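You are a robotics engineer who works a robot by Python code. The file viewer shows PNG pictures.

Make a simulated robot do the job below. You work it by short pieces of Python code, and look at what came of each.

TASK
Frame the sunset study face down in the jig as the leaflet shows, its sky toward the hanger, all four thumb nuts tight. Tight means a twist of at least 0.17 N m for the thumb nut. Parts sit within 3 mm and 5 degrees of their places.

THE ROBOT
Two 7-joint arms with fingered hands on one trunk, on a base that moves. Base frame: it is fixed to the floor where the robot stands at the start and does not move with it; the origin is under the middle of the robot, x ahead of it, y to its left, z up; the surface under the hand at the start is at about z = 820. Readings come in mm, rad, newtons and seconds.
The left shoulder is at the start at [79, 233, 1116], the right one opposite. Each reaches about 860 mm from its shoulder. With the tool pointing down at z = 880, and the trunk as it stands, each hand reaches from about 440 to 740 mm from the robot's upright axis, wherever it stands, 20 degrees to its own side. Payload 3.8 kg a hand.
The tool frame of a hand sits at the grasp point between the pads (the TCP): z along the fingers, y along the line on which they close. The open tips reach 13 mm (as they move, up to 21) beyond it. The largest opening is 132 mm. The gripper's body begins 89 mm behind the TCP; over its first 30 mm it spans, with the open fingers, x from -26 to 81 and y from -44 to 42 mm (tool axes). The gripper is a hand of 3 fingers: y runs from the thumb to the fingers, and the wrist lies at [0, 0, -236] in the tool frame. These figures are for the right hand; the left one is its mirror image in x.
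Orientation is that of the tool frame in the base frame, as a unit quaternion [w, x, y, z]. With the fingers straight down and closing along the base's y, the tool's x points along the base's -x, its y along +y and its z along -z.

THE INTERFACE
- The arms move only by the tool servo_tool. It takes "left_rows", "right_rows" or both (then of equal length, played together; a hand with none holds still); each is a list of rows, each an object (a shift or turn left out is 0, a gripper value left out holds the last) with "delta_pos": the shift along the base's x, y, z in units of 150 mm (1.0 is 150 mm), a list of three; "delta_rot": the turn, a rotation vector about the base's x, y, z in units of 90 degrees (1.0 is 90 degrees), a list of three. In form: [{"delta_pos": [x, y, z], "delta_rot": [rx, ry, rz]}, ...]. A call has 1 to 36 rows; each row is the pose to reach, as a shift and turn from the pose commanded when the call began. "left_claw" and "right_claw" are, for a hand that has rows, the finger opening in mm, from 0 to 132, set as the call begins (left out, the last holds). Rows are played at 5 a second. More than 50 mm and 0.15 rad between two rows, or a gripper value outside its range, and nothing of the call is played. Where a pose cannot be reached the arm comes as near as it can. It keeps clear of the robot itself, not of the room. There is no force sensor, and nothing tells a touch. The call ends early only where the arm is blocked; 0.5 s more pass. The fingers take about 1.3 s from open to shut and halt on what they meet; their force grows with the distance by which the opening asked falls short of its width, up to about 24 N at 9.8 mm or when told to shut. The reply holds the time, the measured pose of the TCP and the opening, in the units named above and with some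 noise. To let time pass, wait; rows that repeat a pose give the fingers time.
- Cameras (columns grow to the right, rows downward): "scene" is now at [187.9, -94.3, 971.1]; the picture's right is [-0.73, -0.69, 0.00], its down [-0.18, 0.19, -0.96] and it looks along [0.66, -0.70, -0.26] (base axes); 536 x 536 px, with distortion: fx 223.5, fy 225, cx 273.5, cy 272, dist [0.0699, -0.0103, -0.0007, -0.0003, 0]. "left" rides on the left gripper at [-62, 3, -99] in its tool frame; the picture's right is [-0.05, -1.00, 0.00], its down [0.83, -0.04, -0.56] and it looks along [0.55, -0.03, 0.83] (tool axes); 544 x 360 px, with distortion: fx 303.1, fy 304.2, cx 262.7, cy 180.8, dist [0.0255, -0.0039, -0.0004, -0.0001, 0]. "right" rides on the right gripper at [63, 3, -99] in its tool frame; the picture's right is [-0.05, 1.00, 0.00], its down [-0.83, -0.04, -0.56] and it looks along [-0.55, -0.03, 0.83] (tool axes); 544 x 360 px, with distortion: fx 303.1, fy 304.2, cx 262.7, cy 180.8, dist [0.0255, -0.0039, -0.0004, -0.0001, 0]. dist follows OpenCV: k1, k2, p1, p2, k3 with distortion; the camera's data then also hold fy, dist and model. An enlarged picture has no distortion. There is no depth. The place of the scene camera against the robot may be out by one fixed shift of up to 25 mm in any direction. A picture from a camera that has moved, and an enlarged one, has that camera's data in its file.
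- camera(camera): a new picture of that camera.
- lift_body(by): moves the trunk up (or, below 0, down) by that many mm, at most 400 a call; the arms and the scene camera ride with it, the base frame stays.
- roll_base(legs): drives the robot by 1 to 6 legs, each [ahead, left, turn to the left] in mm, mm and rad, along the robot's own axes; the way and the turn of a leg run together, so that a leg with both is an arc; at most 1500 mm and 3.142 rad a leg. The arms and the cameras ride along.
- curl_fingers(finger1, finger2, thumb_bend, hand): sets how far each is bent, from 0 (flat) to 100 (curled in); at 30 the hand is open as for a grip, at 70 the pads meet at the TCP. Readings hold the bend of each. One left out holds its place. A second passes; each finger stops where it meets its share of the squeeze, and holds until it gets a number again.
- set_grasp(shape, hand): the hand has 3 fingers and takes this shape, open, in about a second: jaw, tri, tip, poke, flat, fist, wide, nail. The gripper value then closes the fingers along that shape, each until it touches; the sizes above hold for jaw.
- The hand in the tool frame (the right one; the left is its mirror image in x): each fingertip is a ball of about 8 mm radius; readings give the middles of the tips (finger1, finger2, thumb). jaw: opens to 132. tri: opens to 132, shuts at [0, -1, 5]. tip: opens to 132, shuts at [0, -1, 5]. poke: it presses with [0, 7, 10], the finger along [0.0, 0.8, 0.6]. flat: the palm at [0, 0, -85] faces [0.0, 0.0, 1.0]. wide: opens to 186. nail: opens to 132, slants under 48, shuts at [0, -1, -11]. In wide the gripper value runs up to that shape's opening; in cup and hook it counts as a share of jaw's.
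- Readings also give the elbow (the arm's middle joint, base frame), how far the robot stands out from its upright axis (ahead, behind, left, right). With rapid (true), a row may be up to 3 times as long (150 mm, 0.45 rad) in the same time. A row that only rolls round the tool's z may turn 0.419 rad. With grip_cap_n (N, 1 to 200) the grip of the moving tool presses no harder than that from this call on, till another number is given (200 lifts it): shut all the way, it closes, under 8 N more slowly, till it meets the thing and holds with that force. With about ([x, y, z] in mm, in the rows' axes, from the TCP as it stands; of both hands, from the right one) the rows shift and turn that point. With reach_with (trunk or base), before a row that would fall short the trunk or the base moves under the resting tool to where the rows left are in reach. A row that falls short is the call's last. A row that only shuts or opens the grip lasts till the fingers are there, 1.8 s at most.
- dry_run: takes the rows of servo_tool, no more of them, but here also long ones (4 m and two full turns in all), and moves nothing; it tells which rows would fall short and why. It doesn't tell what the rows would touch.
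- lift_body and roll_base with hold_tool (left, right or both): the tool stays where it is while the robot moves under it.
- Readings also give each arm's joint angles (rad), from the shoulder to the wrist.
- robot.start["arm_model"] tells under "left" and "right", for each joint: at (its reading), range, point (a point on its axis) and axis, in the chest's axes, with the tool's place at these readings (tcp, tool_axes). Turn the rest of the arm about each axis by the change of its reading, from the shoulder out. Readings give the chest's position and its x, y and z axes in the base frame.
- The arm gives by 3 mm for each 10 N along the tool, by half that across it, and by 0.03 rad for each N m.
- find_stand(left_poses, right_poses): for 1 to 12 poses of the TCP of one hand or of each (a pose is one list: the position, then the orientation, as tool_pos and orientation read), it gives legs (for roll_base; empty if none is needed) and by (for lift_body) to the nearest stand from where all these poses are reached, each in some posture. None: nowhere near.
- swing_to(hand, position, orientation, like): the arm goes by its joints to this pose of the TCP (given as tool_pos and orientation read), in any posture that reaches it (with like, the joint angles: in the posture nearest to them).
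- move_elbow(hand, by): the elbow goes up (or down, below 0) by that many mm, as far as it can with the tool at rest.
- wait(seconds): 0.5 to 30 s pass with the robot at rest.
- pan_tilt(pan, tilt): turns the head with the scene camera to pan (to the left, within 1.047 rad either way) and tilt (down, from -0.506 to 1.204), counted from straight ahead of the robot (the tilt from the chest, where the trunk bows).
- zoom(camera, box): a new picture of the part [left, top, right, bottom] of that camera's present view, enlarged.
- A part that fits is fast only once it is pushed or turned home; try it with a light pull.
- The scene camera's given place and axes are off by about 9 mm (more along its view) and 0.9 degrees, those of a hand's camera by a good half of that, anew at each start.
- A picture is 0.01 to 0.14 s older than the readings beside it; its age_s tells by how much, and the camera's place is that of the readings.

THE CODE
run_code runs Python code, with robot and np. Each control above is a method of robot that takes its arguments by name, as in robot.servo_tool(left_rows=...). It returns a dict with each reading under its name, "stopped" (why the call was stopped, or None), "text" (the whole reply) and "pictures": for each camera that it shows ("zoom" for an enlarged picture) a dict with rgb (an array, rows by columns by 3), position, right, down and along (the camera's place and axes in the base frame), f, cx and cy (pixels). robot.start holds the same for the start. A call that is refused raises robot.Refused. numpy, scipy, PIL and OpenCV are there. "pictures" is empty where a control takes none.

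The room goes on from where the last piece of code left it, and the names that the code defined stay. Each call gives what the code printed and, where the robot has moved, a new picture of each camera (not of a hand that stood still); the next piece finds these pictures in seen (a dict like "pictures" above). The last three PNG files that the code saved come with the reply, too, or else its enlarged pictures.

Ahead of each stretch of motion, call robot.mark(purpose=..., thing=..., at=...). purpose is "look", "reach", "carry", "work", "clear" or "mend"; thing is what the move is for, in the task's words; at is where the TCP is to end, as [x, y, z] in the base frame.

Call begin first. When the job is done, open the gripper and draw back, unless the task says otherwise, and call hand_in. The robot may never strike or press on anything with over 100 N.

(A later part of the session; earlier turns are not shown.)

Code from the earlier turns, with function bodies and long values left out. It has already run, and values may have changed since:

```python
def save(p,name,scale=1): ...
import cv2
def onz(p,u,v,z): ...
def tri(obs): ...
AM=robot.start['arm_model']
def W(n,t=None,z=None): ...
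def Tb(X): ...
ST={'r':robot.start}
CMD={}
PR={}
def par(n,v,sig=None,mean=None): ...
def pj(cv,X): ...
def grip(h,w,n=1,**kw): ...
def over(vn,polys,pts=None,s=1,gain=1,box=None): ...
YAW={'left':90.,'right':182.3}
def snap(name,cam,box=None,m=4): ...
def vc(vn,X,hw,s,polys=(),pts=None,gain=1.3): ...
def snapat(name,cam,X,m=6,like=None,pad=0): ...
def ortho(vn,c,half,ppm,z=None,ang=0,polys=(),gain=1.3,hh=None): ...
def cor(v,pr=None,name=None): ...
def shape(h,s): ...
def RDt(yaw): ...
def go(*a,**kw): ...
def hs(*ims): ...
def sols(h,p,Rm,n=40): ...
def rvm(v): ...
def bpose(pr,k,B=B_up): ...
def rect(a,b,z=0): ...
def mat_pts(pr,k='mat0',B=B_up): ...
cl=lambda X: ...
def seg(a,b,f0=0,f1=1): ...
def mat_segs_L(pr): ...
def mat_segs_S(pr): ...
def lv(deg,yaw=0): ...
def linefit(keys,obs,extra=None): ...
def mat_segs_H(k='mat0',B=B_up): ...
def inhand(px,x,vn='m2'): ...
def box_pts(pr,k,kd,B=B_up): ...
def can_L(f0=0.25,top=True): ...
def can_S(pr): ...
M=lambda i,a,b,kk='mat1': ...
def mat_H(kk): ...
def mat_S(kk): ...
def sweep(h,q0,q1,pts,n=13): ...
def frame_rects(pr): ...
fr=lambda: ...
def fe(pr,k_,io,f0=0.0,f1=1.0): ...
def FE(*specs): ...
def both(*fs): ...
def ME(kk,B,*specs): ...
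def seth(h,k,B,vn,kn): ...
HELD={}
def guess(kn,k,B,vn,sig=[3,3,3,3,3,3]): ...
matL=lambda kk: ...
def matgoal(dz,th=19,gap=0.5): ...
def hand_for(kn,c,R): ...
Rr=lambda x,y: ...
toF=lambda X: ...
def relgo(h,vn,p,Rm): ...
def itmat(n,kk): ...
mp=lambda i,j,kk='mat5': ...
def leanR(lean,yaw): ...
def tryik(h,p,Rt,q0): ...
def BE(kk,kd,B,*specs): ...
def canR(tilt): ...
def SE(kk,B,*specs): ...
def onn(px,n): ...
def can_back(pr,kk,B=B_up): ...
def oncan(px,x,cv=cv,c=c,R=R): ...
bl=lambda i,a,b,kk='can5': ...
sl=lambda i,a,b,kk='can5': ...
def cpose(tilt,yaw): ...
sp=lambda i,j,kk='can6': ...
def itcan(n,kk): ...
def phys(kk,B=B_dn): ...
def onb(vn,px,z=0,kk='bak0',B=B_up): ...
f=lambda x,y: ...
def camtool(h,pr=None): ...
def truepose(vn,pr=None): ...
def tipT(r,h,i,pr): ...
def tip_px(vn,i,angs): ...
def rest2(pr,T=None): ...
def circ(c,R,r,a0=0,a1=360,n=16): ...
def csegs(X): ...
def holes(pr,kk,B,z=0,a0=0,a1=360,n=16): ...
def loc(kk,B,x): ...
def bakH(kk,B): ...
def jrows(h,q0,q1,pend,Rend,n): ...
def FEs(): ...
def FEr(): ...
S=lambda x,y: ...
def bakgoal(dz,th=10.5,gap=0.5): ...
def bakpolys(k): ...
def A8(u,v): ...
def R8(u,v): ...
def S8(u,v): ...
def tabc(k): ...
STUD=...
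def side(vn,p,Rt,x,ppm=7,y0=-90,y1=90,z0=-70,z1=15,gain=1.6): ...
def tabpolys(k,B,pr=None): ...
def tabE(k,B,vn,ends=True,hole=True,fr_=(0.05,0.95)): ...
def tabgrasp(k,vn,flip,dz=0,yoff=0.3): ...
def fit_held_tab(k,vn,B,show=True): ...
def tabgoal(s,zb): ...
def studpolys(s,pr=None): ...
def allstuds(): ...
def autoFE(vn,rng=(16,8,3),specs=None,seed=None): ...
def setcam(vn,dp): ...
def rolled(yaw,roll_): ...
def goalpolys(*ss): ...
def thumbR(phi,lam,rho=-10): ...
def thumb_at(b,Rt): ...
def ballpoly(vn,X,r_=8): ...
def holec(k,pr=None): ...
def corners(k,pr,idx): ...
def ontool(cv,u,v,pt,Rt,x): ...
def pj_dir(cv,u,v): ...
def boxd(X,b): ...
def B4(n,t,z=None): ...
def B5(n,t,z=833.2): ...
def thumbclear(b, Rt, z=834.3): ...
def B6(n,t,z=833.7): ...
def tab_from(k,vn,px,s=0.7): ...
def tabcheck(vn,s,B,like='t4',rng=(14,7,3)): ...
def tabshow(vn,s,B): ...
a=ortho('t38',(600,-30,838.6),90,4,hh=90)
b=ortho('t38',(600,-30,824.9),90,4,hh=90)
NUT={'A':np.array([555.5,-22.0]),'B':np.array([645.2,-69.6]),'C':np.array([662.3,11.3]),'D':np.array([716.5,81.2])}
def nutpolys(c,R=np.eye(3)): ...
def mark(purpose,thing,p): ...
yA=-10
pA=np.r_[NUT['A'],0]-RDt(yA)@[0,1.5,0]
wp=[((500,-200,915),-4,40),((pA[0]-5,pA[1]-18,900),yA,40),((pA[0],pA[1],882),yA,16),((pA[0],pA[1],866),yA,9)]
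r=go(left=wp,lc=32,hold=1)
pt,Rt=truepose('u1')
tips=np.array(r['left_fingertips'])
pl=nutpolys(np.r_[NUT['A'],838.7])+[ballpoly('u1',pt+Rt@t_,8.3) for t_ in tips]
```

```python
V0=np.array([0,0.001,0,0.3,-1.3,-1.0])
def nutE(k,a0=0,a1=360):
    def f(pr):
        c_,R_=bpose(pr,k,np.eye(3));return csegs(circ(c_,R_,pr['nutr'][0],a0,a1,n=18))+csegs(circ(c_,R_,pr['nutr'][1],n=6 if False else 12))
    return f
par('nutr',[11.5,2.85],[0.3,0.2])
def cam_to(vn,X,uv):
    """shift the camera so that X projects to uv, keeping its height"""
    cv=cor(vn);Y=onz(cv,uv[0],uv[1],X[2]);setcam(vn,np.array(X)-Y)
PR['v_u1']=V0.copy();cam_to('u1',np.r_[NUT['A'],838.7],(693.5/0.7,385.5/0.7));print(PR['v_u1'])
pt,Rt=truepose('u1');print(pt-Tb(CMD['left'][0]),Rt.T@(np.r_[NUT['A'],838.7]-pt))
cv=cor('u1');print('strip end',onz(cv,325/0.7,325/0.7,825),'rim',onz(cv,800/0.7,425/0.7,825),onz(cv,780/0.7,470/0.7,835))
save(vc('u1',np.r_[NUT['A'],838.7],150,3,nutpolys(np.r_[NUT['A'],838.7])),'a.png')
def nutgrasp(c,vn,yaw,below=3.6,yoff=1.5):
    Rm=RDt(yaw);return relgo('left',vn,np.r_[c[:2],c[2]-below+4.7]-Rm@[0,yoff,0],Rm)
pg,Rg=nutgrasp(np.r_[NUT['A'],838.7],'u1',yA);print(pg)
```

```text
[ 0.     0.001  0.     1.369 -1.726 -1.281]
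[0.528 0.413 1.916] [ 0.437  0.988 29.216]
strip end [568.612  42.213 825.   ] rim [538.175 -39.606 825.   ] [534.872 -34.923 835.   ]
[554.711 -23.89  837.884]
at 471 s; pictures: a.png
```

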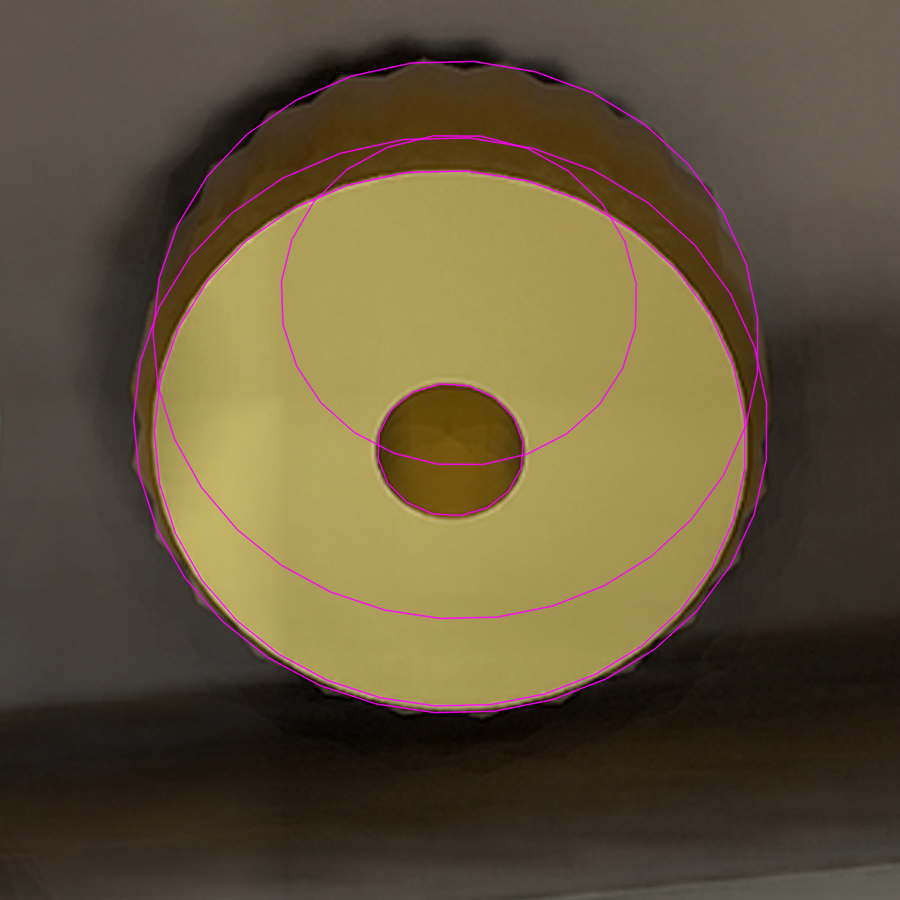

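```python
pg[2]=839.2
r=go(left=[(pg+[0,0,14],Rg,8),(pg,Rg,5)],quiet=True)
r=grip('left',0,2,grip_cap_n=10)
snap('u2','left',box=(150,80,380,260));PR['v_u2']=PR['v_u1'].copy()
mark('carry','thumb nut',(460.7,-299.2,885))
r=go(left=[(pg+[0,0,12],None,6),(pg+[0,0,40],None,12)]);YAW['left']=yA
snap('u3','left',box=(150,80,380,260));PR['v_u3']=PR['v_u1'].copy()
HELD['nut']=(np.array([0,1.5,1.1]),np.diag([-1.,1,-1]))
def nut_in(vn):
    pt,Rt=truepose(vn);return pt+Rt@HELD['nut'][0],Rt@HELD['nut'][1]
save(hs(*[vc(vn,nut_in(vn)[0],190,2,nutpolys(*nut_in(vn))) for vn in ('u2','u3')]),'a.png')
snapat('u3s','scene',[np.r_[NUT['A'],875]],m=6);PR['v_u3s']=PR['v_t42s'].copy();save(over('u3s',nutpolys(*nut_in('u3')),s=2,gain=1.5),'b.png')
```

```text
left pos [552.951 -24.616 840.5  ] yaw -9.90 z-axis [   0.2    0.4 -100. ] err [-1.76  -0.725  1.3  ] [ 0.273 -0.078  0.29 ] grip 17.4 tri 
   tips [[-11.5, 17.7, 5.5], [12.4, 16.4, 4.9], [0.1, -19.4, 3.3]] q [2.042, 1.283, -1.955, 1.997, -1.47, 1.047, -0.691] elbow [ 399.  183. 1224.]
t 473.7 base [ 104.818 -266.002] head -0.003 chest z 1129.3 stopped None
left pos [554.723 -24.947 879.8  ] yaw -9.90 z-axis [  -0.     0.2 -100. ] err [ 0.012 -1.057  0.6  ] [0.146 0.023 0.29 ] grip 17.5 tri 
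   tips [[-12.0, 16.2, 5.0], [12.4, 16.4, 4.9], [-0.3, -16.6, 3.9]] q [2.105, 1.328, -1.909, 2.011, -1.4, 1.133, -0.724] elbow [ 387.  193. 1238.]
t 475.2 base [ 104.818 -266.002] head -0.003 chest z 1129.3 stopped None
at 475 s; pictures: scene, left, a.png, b.png
```

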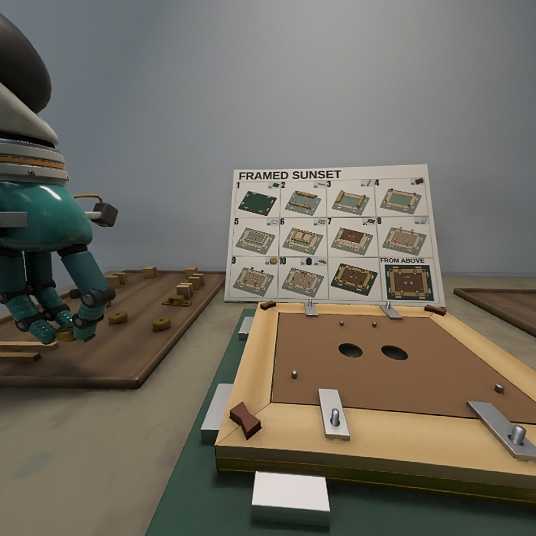

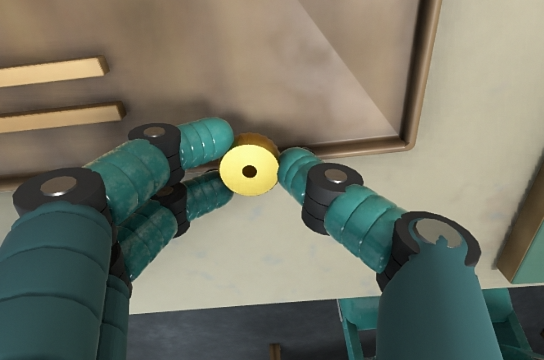

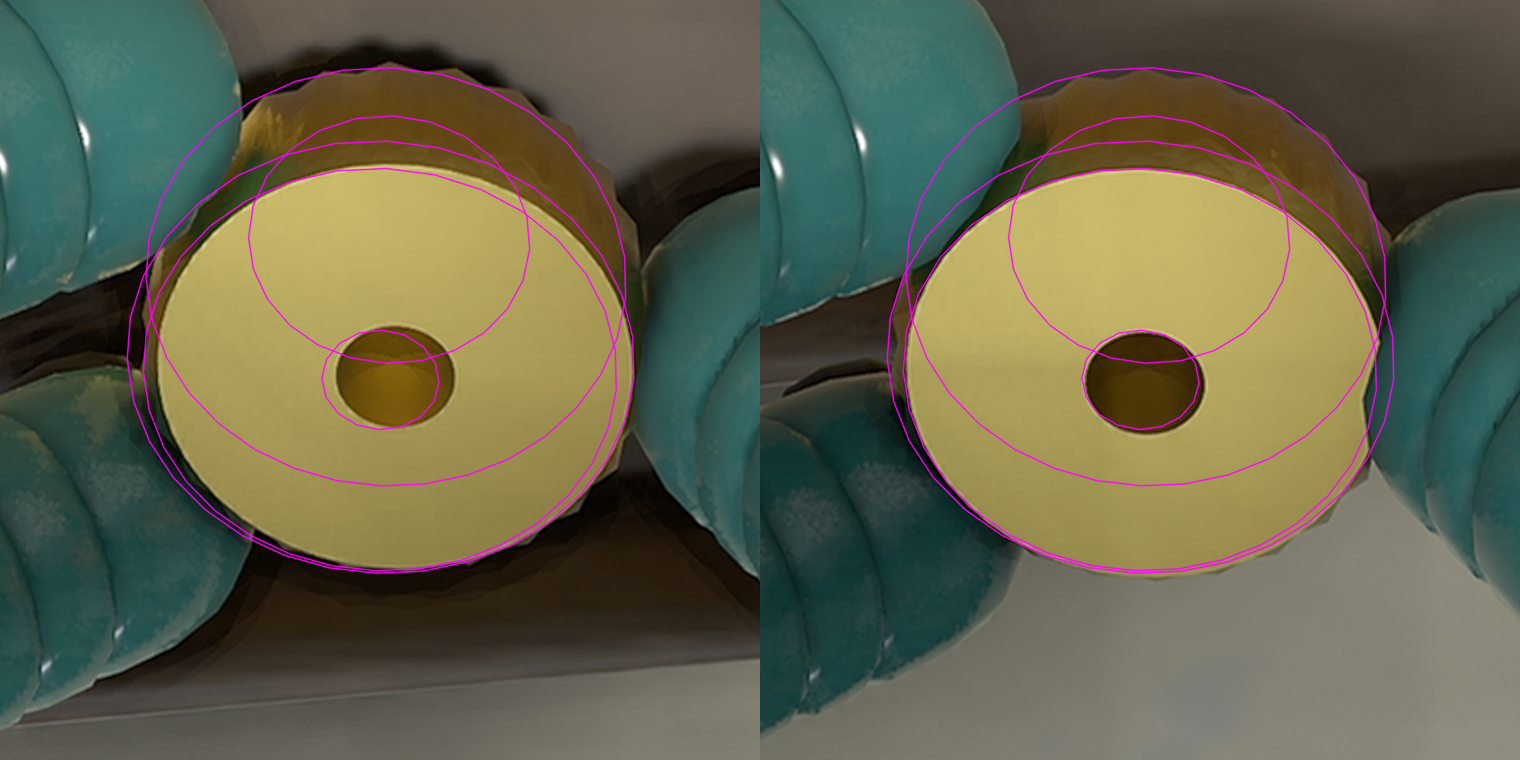

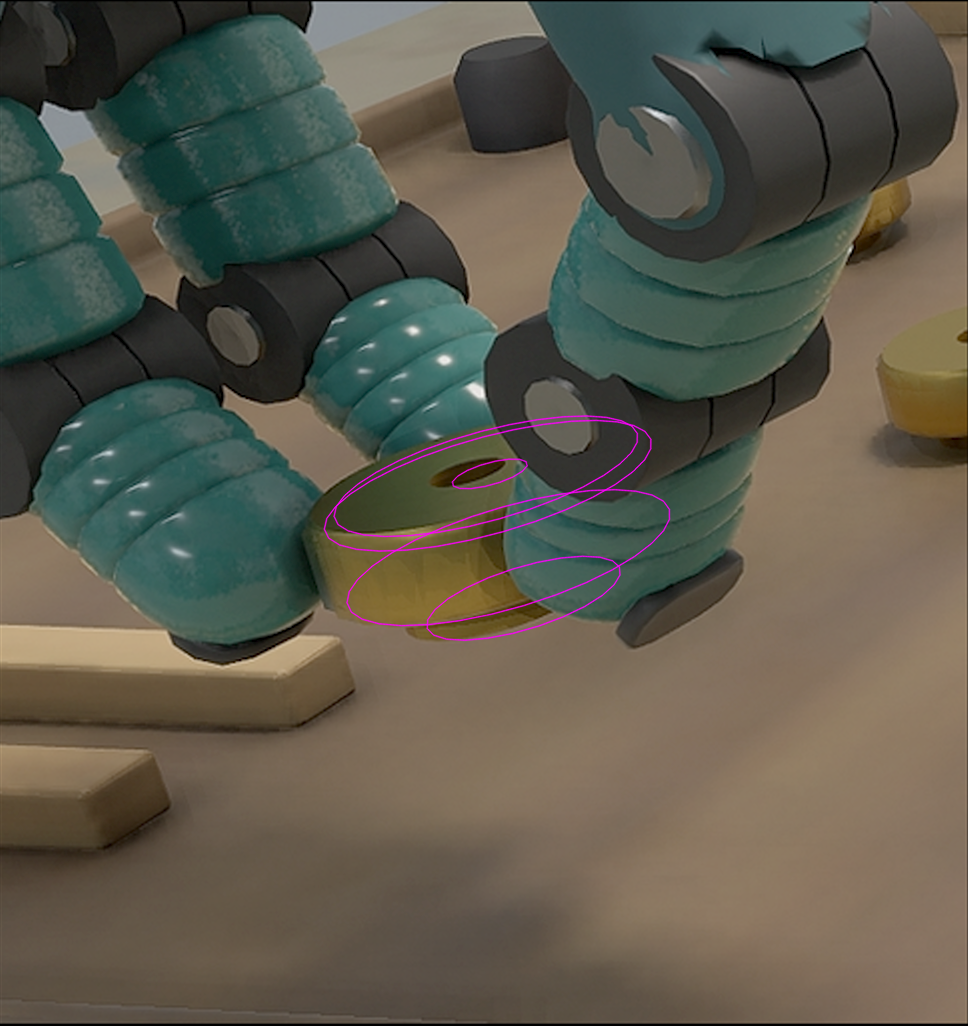

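```python
HELD['nut']=(np.array([0.1,1.3,1.1]),np.diag([-1.,1,-1]))
def nuthand(s,yaw,zb): return np.r_[STUD[s],zb+13.8]-RDt(yaw)@HELD['nut'][0]
y0=155
ph=nuthand('NL',y0,882.5);print(ph)
wp=[((540,-80,905),30,30),((480,-270,922),140,40),((ph[0],ph[1],912),y0,14),(ph,y0,7)]
go(left=wp,dry=True)
go(left=wp+[(nuthand('NL',y,870),y,40) for y in (100,30,-40,-110,-170)],dry=True)
```

```text
[ 461.159 -297.98   897.4  ]
26 rows; every row is in reach
left fingertips at the last pose, as now bent (base frame): [[288.0, -457.0, 893.0], [304.0, -475.0, 893.0], [320.0, -444.0, 894.0]]
68 rows; every row is in reach
left fingertips at the last pose, as now bent (base frame): [[291.0, -468.0, 880.0], [315.0, -473.0, 880.0], [311.0, -438.0, 881.0]]
at 475 s; pictures: scene
```

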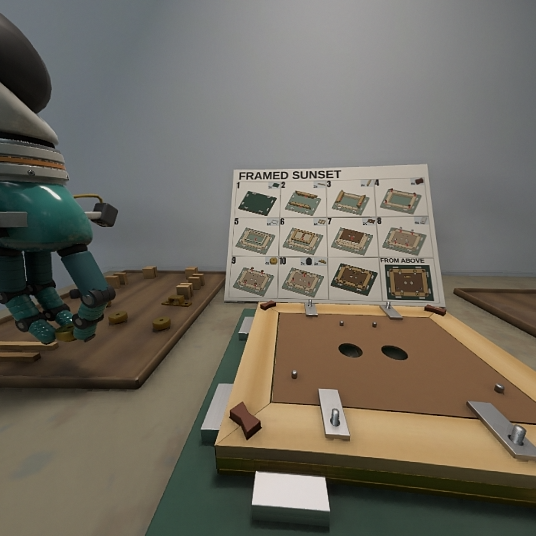

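```python
mark('carry','thumb nut',(ph[0],ph[1],890))
r=go(left=wp,hold=1)
snap('u4','left');PR['v_u4']=V0.copy();autoFE('u4',rng=(18,8,4,3))
snap('u4s','scene',box=(200,340,480,500));PR['v_u4s']=PR['v_t42s'].copy();autoFE('u4s',rng=(10,5,3),specs=[('Ln','i',0.3,1),('Ln','o',0.3,1),('Sl','o',0,0.4),('Sl','i',0,0.4)])
c_,R_=nut_in('u4');print('nut axis at bottom',c_-13.8*R_[:,2],STUD['NL'],truepose('u4')[0]-Tb(CMD['left'][0]))
pl=fr()+allstuds()+goalpolys(*STUD)+nutpolys(c_,R_)
save(over('u4',pl,s=0.7),'a.png');save(hs(vc('u4',c_,190,2,pl),vc('u4s',np.r_[STUD['NL'],884],190,2,pl)),'b.png')
```

```text
left pos [ 460.716 -298.097  898.6  ] yaw 154.78 z-axis [   0.4   -0.2 -100. ] err [-0.442 -0.118  1.2  ] [-0.118 -0.227 -0.219] grip 17.5 tri 
   tips [[-12.0, 16.2, 5.0], [12.4, 16.4, 4.9], [-0.3, -16.6, 3.9]] q [2.473, 0.546, -1.962, 1.974, -1.143, 0.887, 2.772] elbow [ 451.  -58. 1310.]
t 480.7 base [ 104.818 -266.002] head -0.003 chest z 1128.3 stopped None
[('u4', 209, 0.22)]
[ 0.001 -0.002 -0.001  0.092  0.637 -0.747]
[('u4s', 88, 0.24)]
[-0.     0.     0.     0.381 -0.022 -0.109]
nut axis at bottom [ 460.388 -299.07   883.309] [ 460.7 -299.2] [-0.341  0.192  0.805]
at 481 s; pictures: scene, left, a.png, b.png
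```

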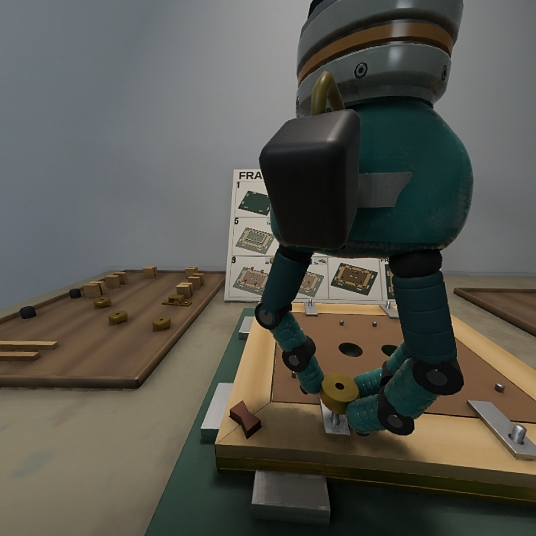

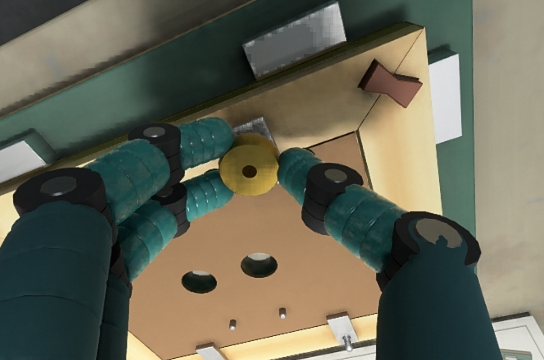

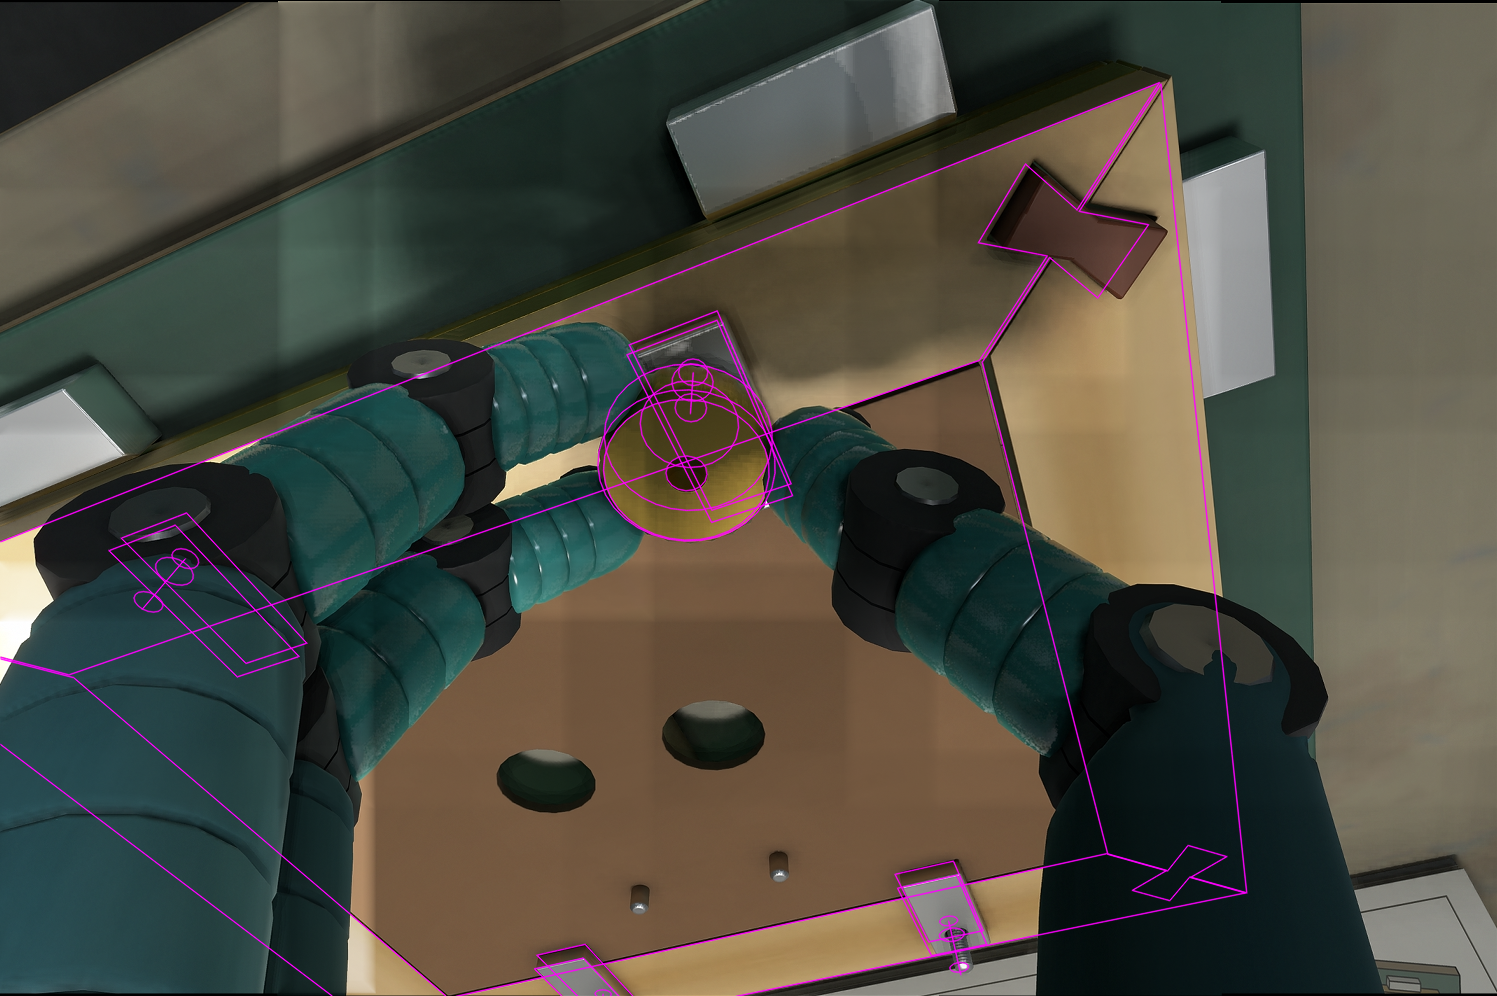

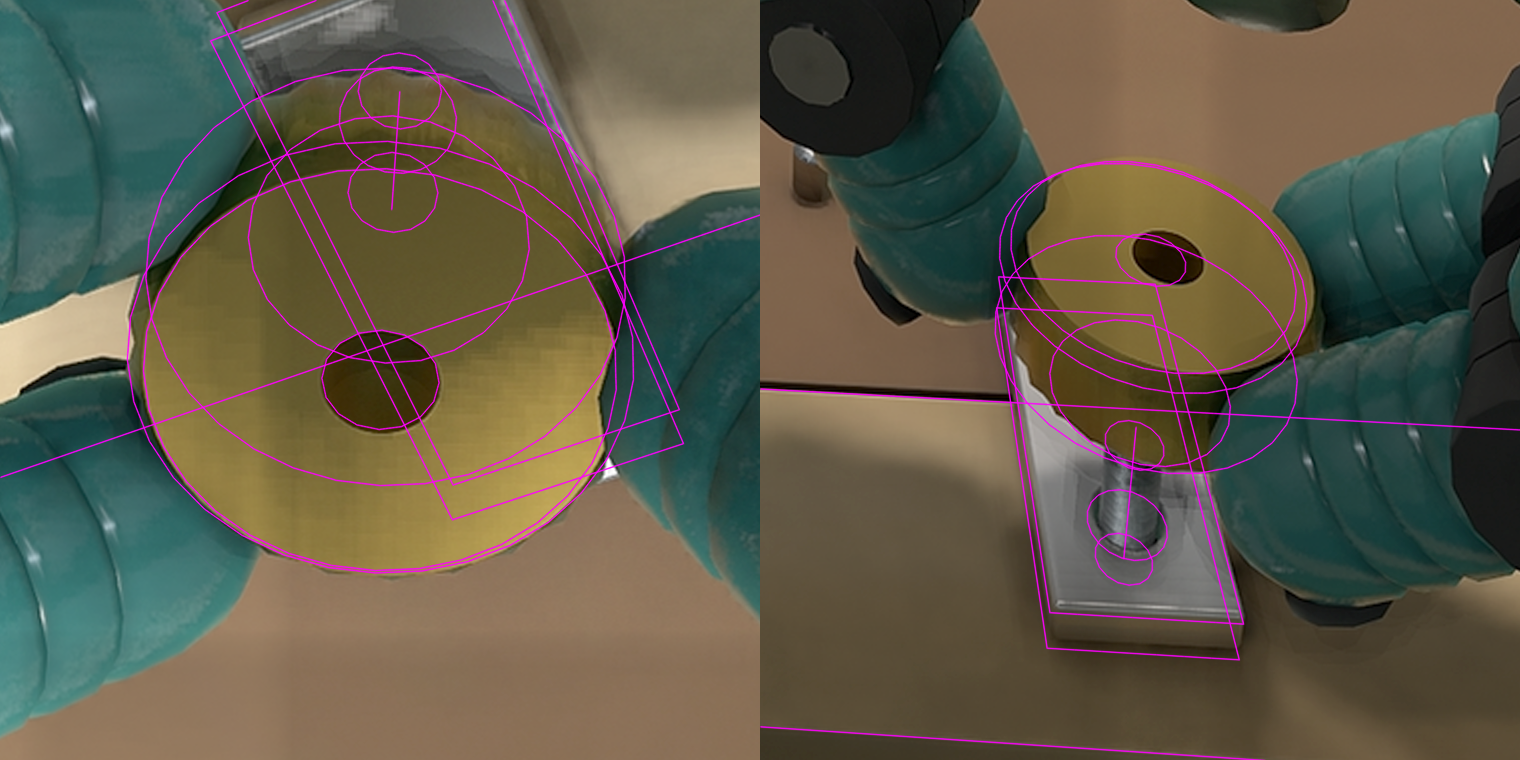

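```python
setcam('u4',(0,-1.5,0));autoFE('u4',rng=(5,4,3))
c_,R_=nut_in('u4');print('nut axis at bottom',c_-13.8*R_[:,2],STUD['NL'],truepose('u4')[0]-Tb(CMD['left'][0]))
cs=cor('u4s');c0=pj(cs,np.r_[STUD['NL'],884])[0]
def pxs(u,v): return (c0[0]-190+(u-760)/2,c0[1]-190+v/2)
cv=cor('u4');c1=pj(cv,c_)[0]
print(tri([(cs,*pxs(1168,257.5)),(cv,c1[0]+0.5,c1[1]+0.7)]))
pl=fr()+allstuds()+goalpolys(*STUD)+nutpolys(c_,R_)
save(over('u4',pl,s=0.7),'a.png');save(hs(vc('u4',c_,190,2,pl),vc('u4s',np.r_[STUD['NL'],884],190,2,pl)),'b.png')
```

```text
[('u4', 248, 0.32)]
[-0.     0.002 -0.    -1.786  0.792  0.054]
nut axis at bottom [ 460.533 -300.608  882.789] [ 460.7 -299.2] [-0.234 -1.39   0.29 ]
(array([ 459.886, -300.285,  897.79 ]), [0.04, 0.04])
at 481 s; pictures: a.png, b.png
```

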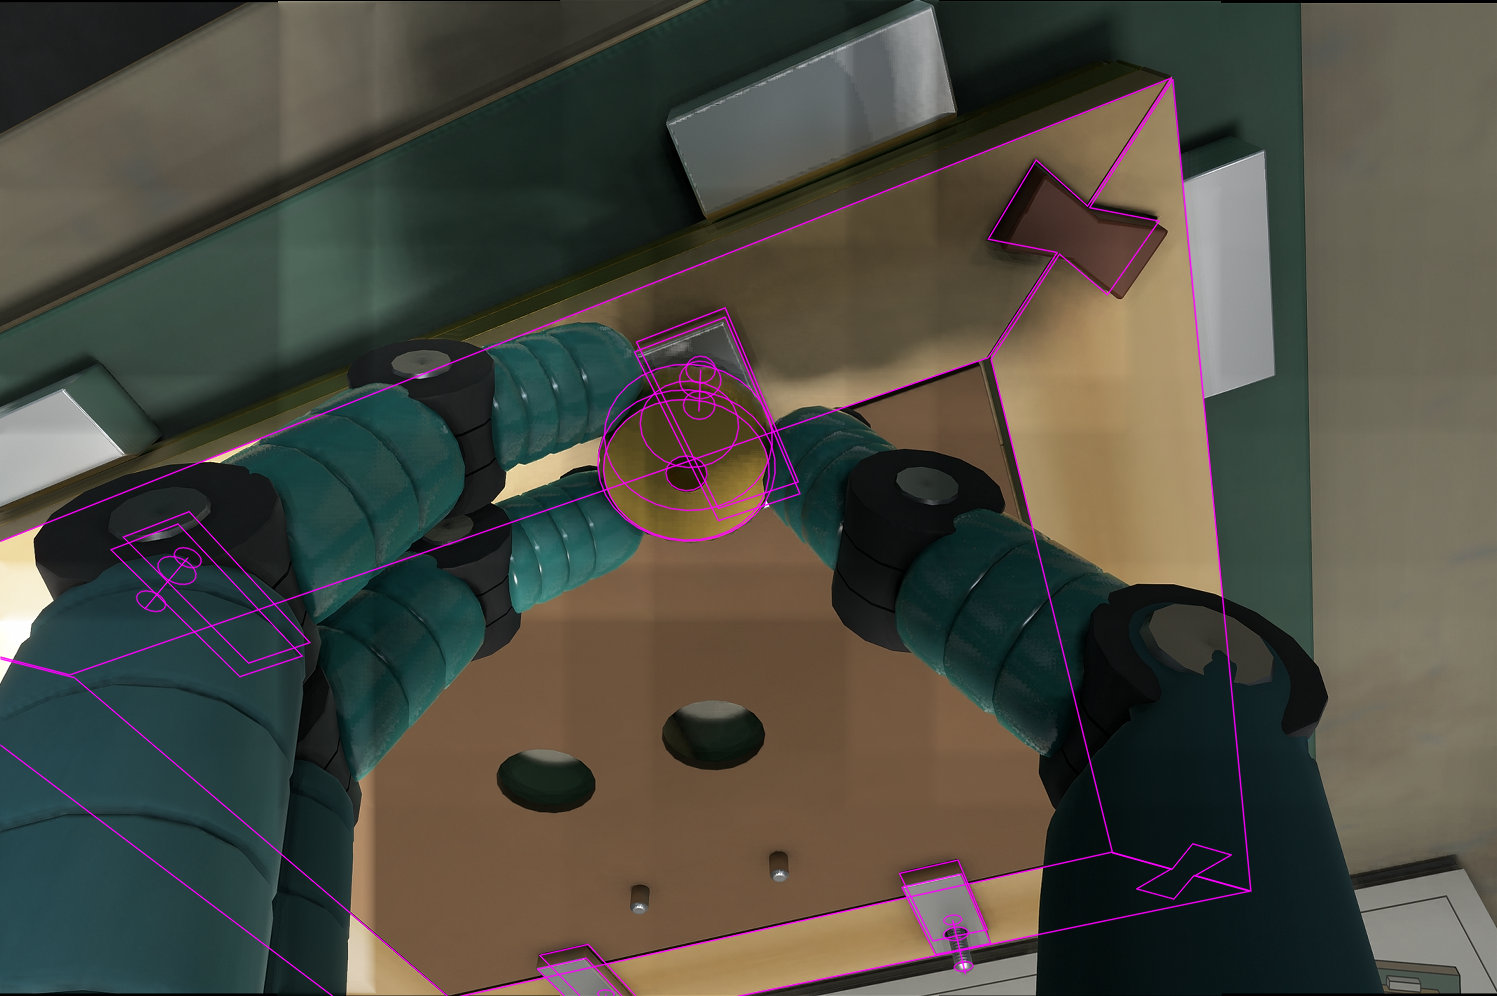

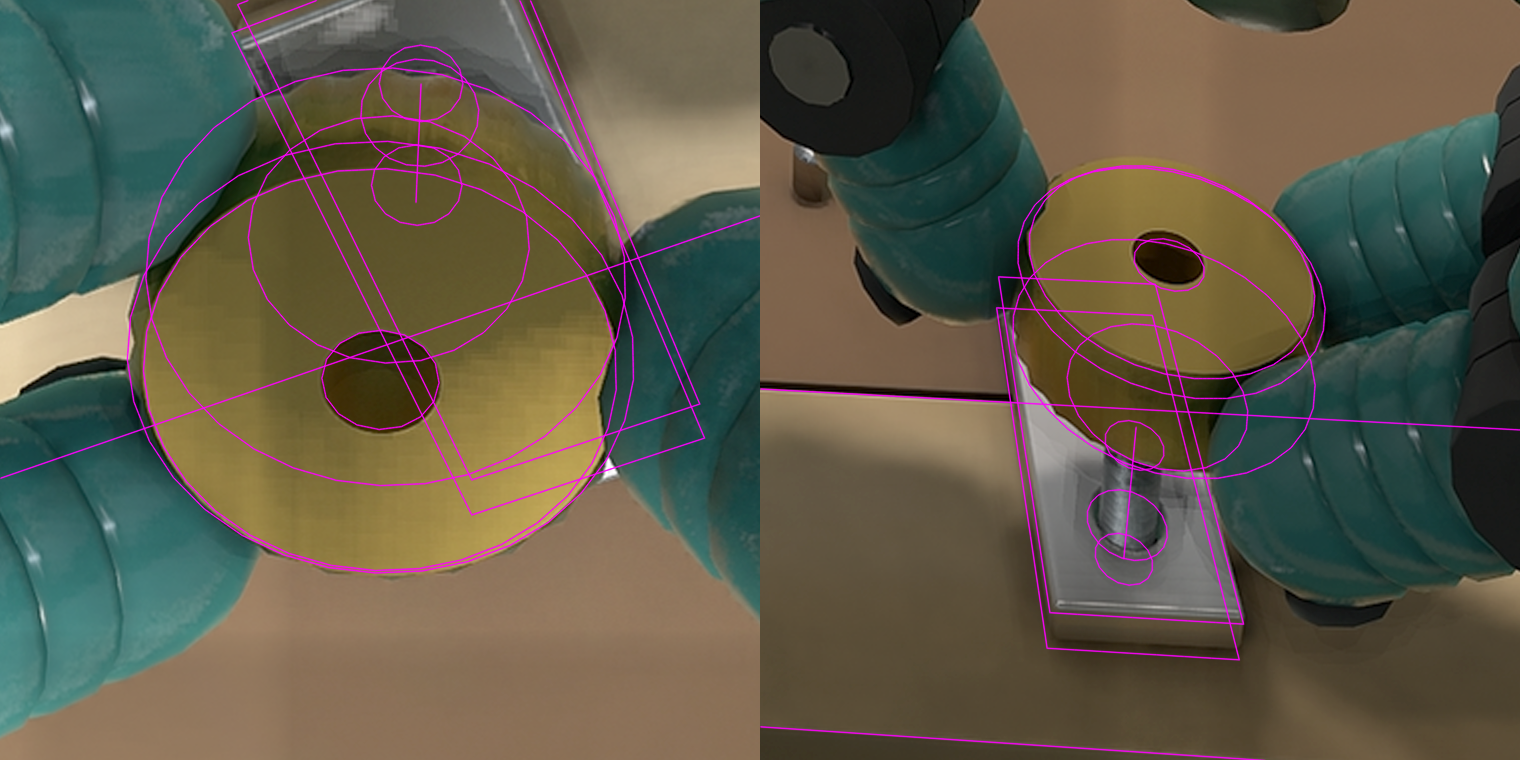

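```python
def nutlook(n,s='NL',full=False):
    snap(n,'left');PR['v_'+n]=PR['v_u4'].copy()
    snapat(n+'s','scene',[np.r_[STUD[s],880]],m=6);PR['v_'+n+'s']=PR['v_u4s'].copy()
p0=Tb(CMD['left'][0])
r=go(left=[(p0+[0.3,1.1,-2],None,1.5),(p0+[0.3,1.1,-7.5],None,1.8)])
nutlook('u5');autoFE('u5',rng=(16,8,4,3))
c_,R_=nut_in('u5');print('nut bottom',c_-13.8*R_[:,2],STUD['NL'],truepose('u5')[0]-Tb(CMD['left'][0]))
pl=fr()+allstuds()+goalpolys(*STUD)+nutpolys(c_,R_)
save(over('u5',pl,s=0.7),'a.png');save(hs(vc('u5',c_,190,2,pl),vc('u5s',np.r_[STUD['NL'],880],190,2,pl)),'b.png')
```

```text
left pos [ 461.059 -297.625  891.5  ] yaw 154.68 z-axis [   0.4   -0.2 -100. ] err [-0.4   -0.746  1.6  ] [-0.118 -0.227 -0.323] grip 17.5 tri 
   tips [[-12.0, 16.2, 5.0], [12.4, 16.4, 4.9], [-0.3, -16.6, 3.9]] q [2.464, 0.538, -1.972, 1.977, -1.162, 0.871, 2.784] elbow [ 453.  -59. 1306.]
t 482.5 base [ 104.818 -266.002] head -0.003 chest z 1128.3 stopped None
[('u5', 163, 0.25)]
[-0.001 -0.002 -0.001 -2.039  0.639 -0.812]
nut bottom [ 460.062 -298.235  875.809] [ 460.7 -299.2] [-0.973 -0.068  0.804]
at 483 s; pictures: scene, left, a.png, b.png
```

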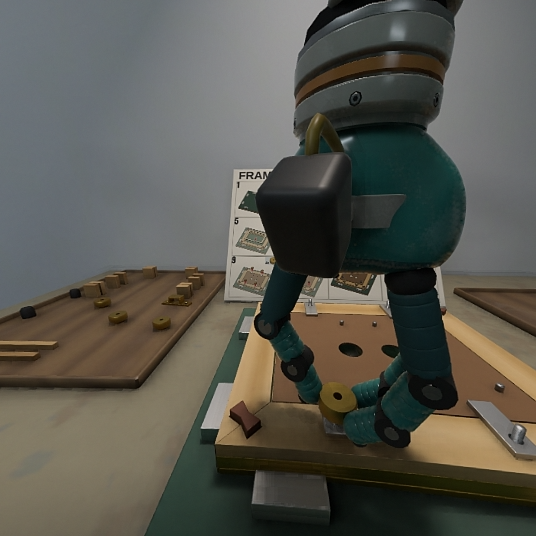

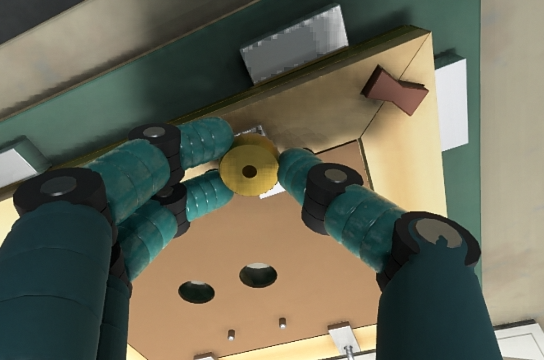

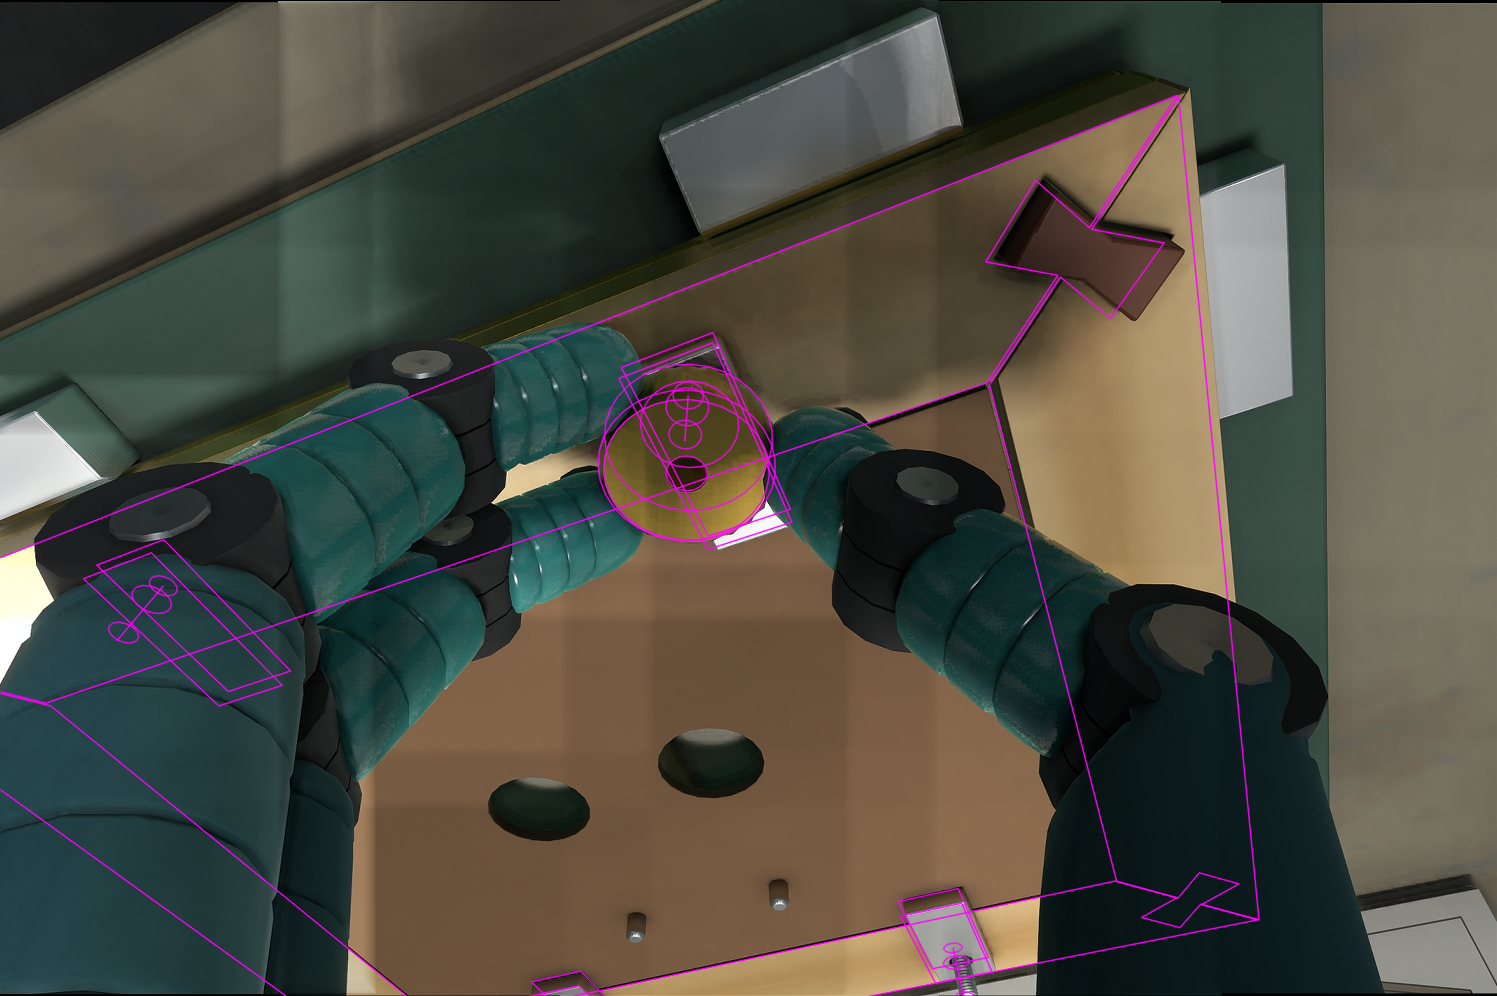

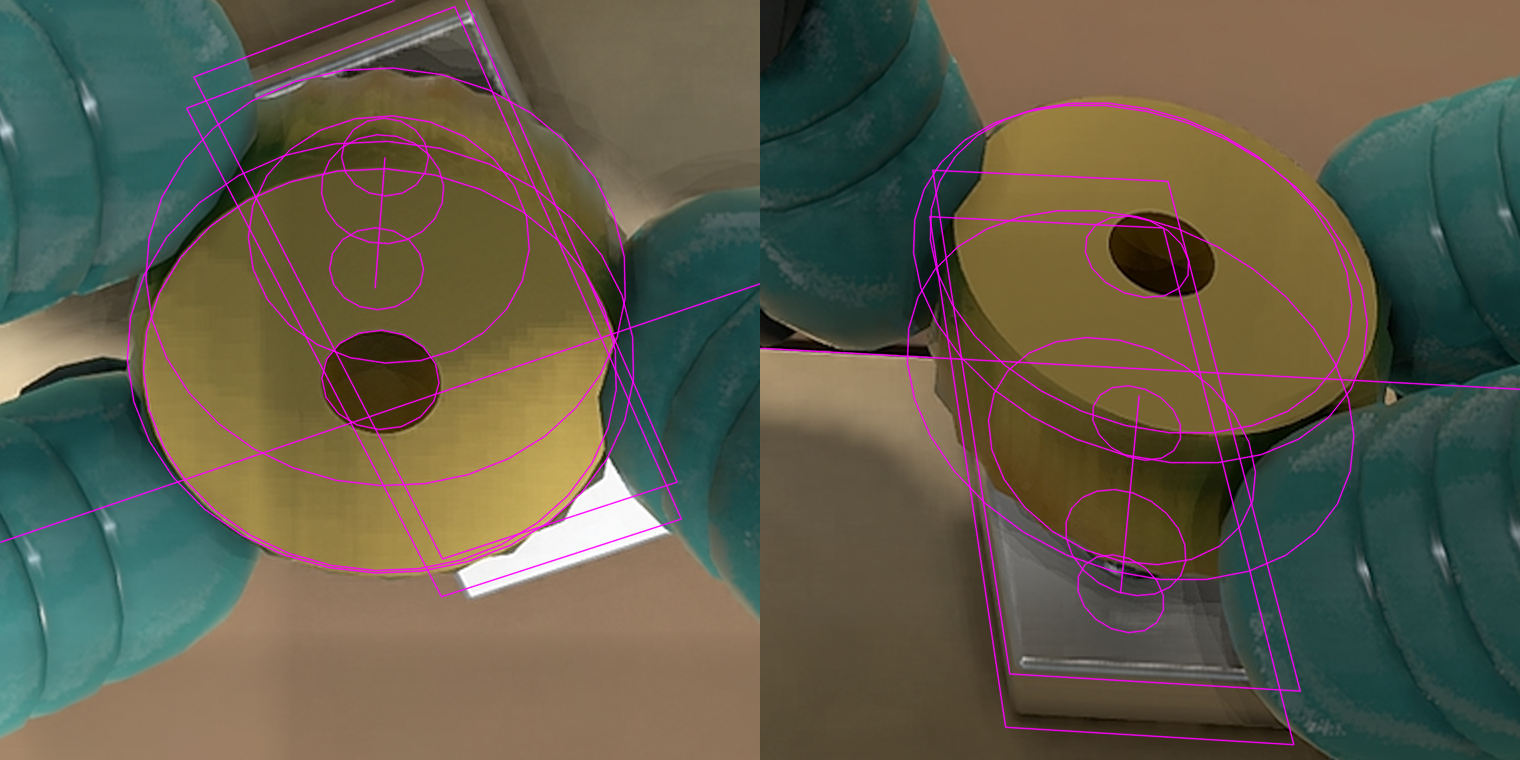

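```python
def holez(vn,s,z0,show=None,thr=0.55):
    """height of the nut's top from the dark hole seen by a fixed camera, taking the nut to be on the stud's axis"""
    cv=cor(vn);im=cv['rgb'].astype(float);g=im[...,:2].mean(2)
    c0=pj(cv,np.r_[STUD[s],z0])[0];sc=np.linalg.norm(pj(cv,np.r_[STUD[s]+[0,1],z0])[0]-c0)
    R_=int(6.5*sc);x0,y0=int(c0[0])-R_,int(c0[1])-R_;x0=max(x0,0);y0=max(y0,0);sub=g[y0:y0+2*R_,x0:x0+2*R_]
    m=(sub<thr*np.percentile(sub,70)).astype(np.uint8);n,lab,st,cen=cv2.connectedComponentsWithStats(m)
    cand=[i for i in range(1,n) if st[i,4]>3*sc*sc];i=min(cand,key=lambda i:np.linalg.norm(cen[i]+[x0,y0]-c0))
    hull=cv2.convexHull(np.argwhere(lab==i)[:,::-1].astype(np.int32));M=cv2.moments(hull);uv=np.array([M['m10'],M['m01']])/M['m00']+[x0,y0]
    X=onz(cv,*uv,z0);d=X-cv['position'];dh=d[:2];t=((STUD[s]-cv['position'][:2])@dh)/(dh@dh);Y=cv['position']+t*d
    return Y,uv
print(holez('u5s','NL',890))
def sceneFE(vn): autoFE(vn,rng=(8,4,3),specs=[('Ln','i',0.3,1),('Ln','o',0.3,1),('Sl','o',0,0.4)])
p0=Tb(CMD['left'][0])
r=go(left=[(p0+[0.2,0.2,-3],None,1.5)],hold=1)
nutlook('u6');print(holez('u6s','NL',887))
save(hs(vc('u6',nut_in('u6')[0],190,2,nutpolys(*nut_in('u6'))),vc('u6s',np.r_[STUD['NL'],880],190,2)),'b.png')
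```

```text
(array([ 460.564, -299.691,  889.26 ]), array([269.041, 194.449]))
left pos [ 460.929 -296.811  886.2  ] yaw 154.78 z-axis [   0.4   -0.2 -100. ] err [-0.73  -0.131 -0.7  ] [-0.118 -0.227 -0.219] grip 17.5 tri 
   tips [[-12.0, 16.2, 5.0], [12.4, 16.4, 4.9], [-0.3, -16.6, 3.9]] q [2.459, 0.534, -1.977, 1.974, -1.168, 0.867, 2.784] elbow [ 452.  -59. 1305.]
t 483.8 base [ 104.818 -266.002] head -0.003 chest z 1128.3 stopped None
(array([ 460.645, -299.399,  886.71 ]), array([264.49 , 211.584]))
at 484 s; pictures: scene, left, b.png
```

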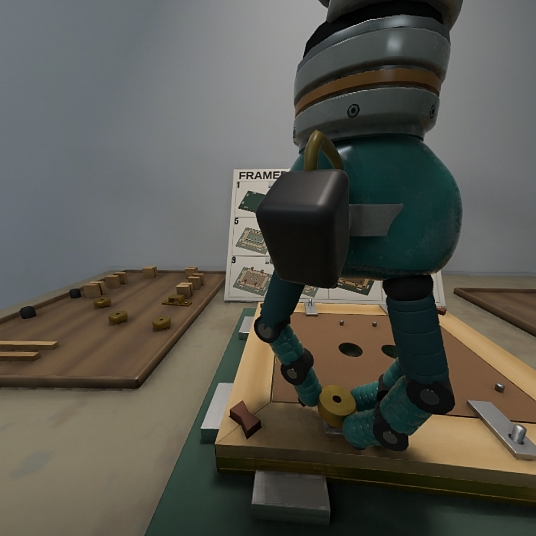

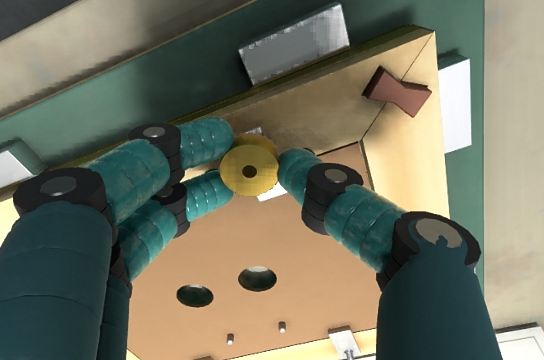

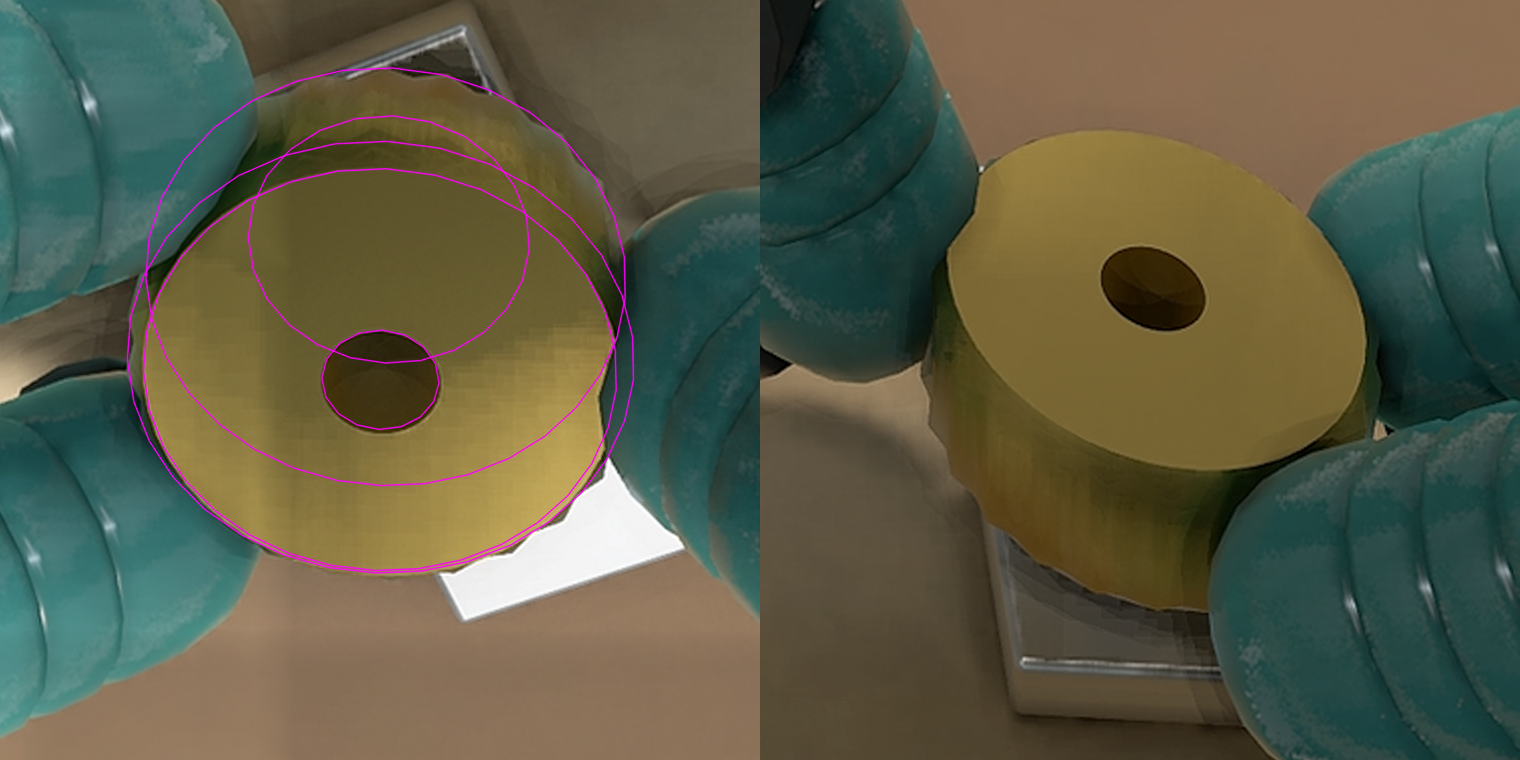

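```python
p0=Tb(CMD['left'][0])
r=go(left=[(p0+[0.1,0.1,-3],None,1.5)],hold=1)
nutlook('u7');print(holez('u7s','NL',884),Tb(CMD['left'][0]))
save(hs(vc('u7',nut_in('u7')[0],190,2,nutpolys(*nut_in('u7'))),vc('u7s',np.r_[STUD['NL'],880],190,2)),'b.png')
```

```text
left pos [ 461.808 -297.088  884.8  ] yaw 154.68 z-axis [   0.4   -0.4 -100. ] err [ 0.049 -0.509  0.9  ] [-0.233 -0.225 -0.323] grip 17.5 tri 
   tips [[-12.0, 16.2, 5.0], [12.4, 16.4, 4.9], [-0.3, -16.6, 3.9]] q [2.454, 0.534, -1.981, 1.974, -1.173, 0.862, 2.786] elbow [ 454.  -61. 1305.]
t 484.8 base [ 104.726 -266.042] head -0.003 chest z 1128.4 stopped None
(array([ 460.831, -298.712,  884.562]), array([256.64 , 224.917])) [ 461.759 -296.58   883.9  ]
at 485 s; pictures: scene, b.png
```

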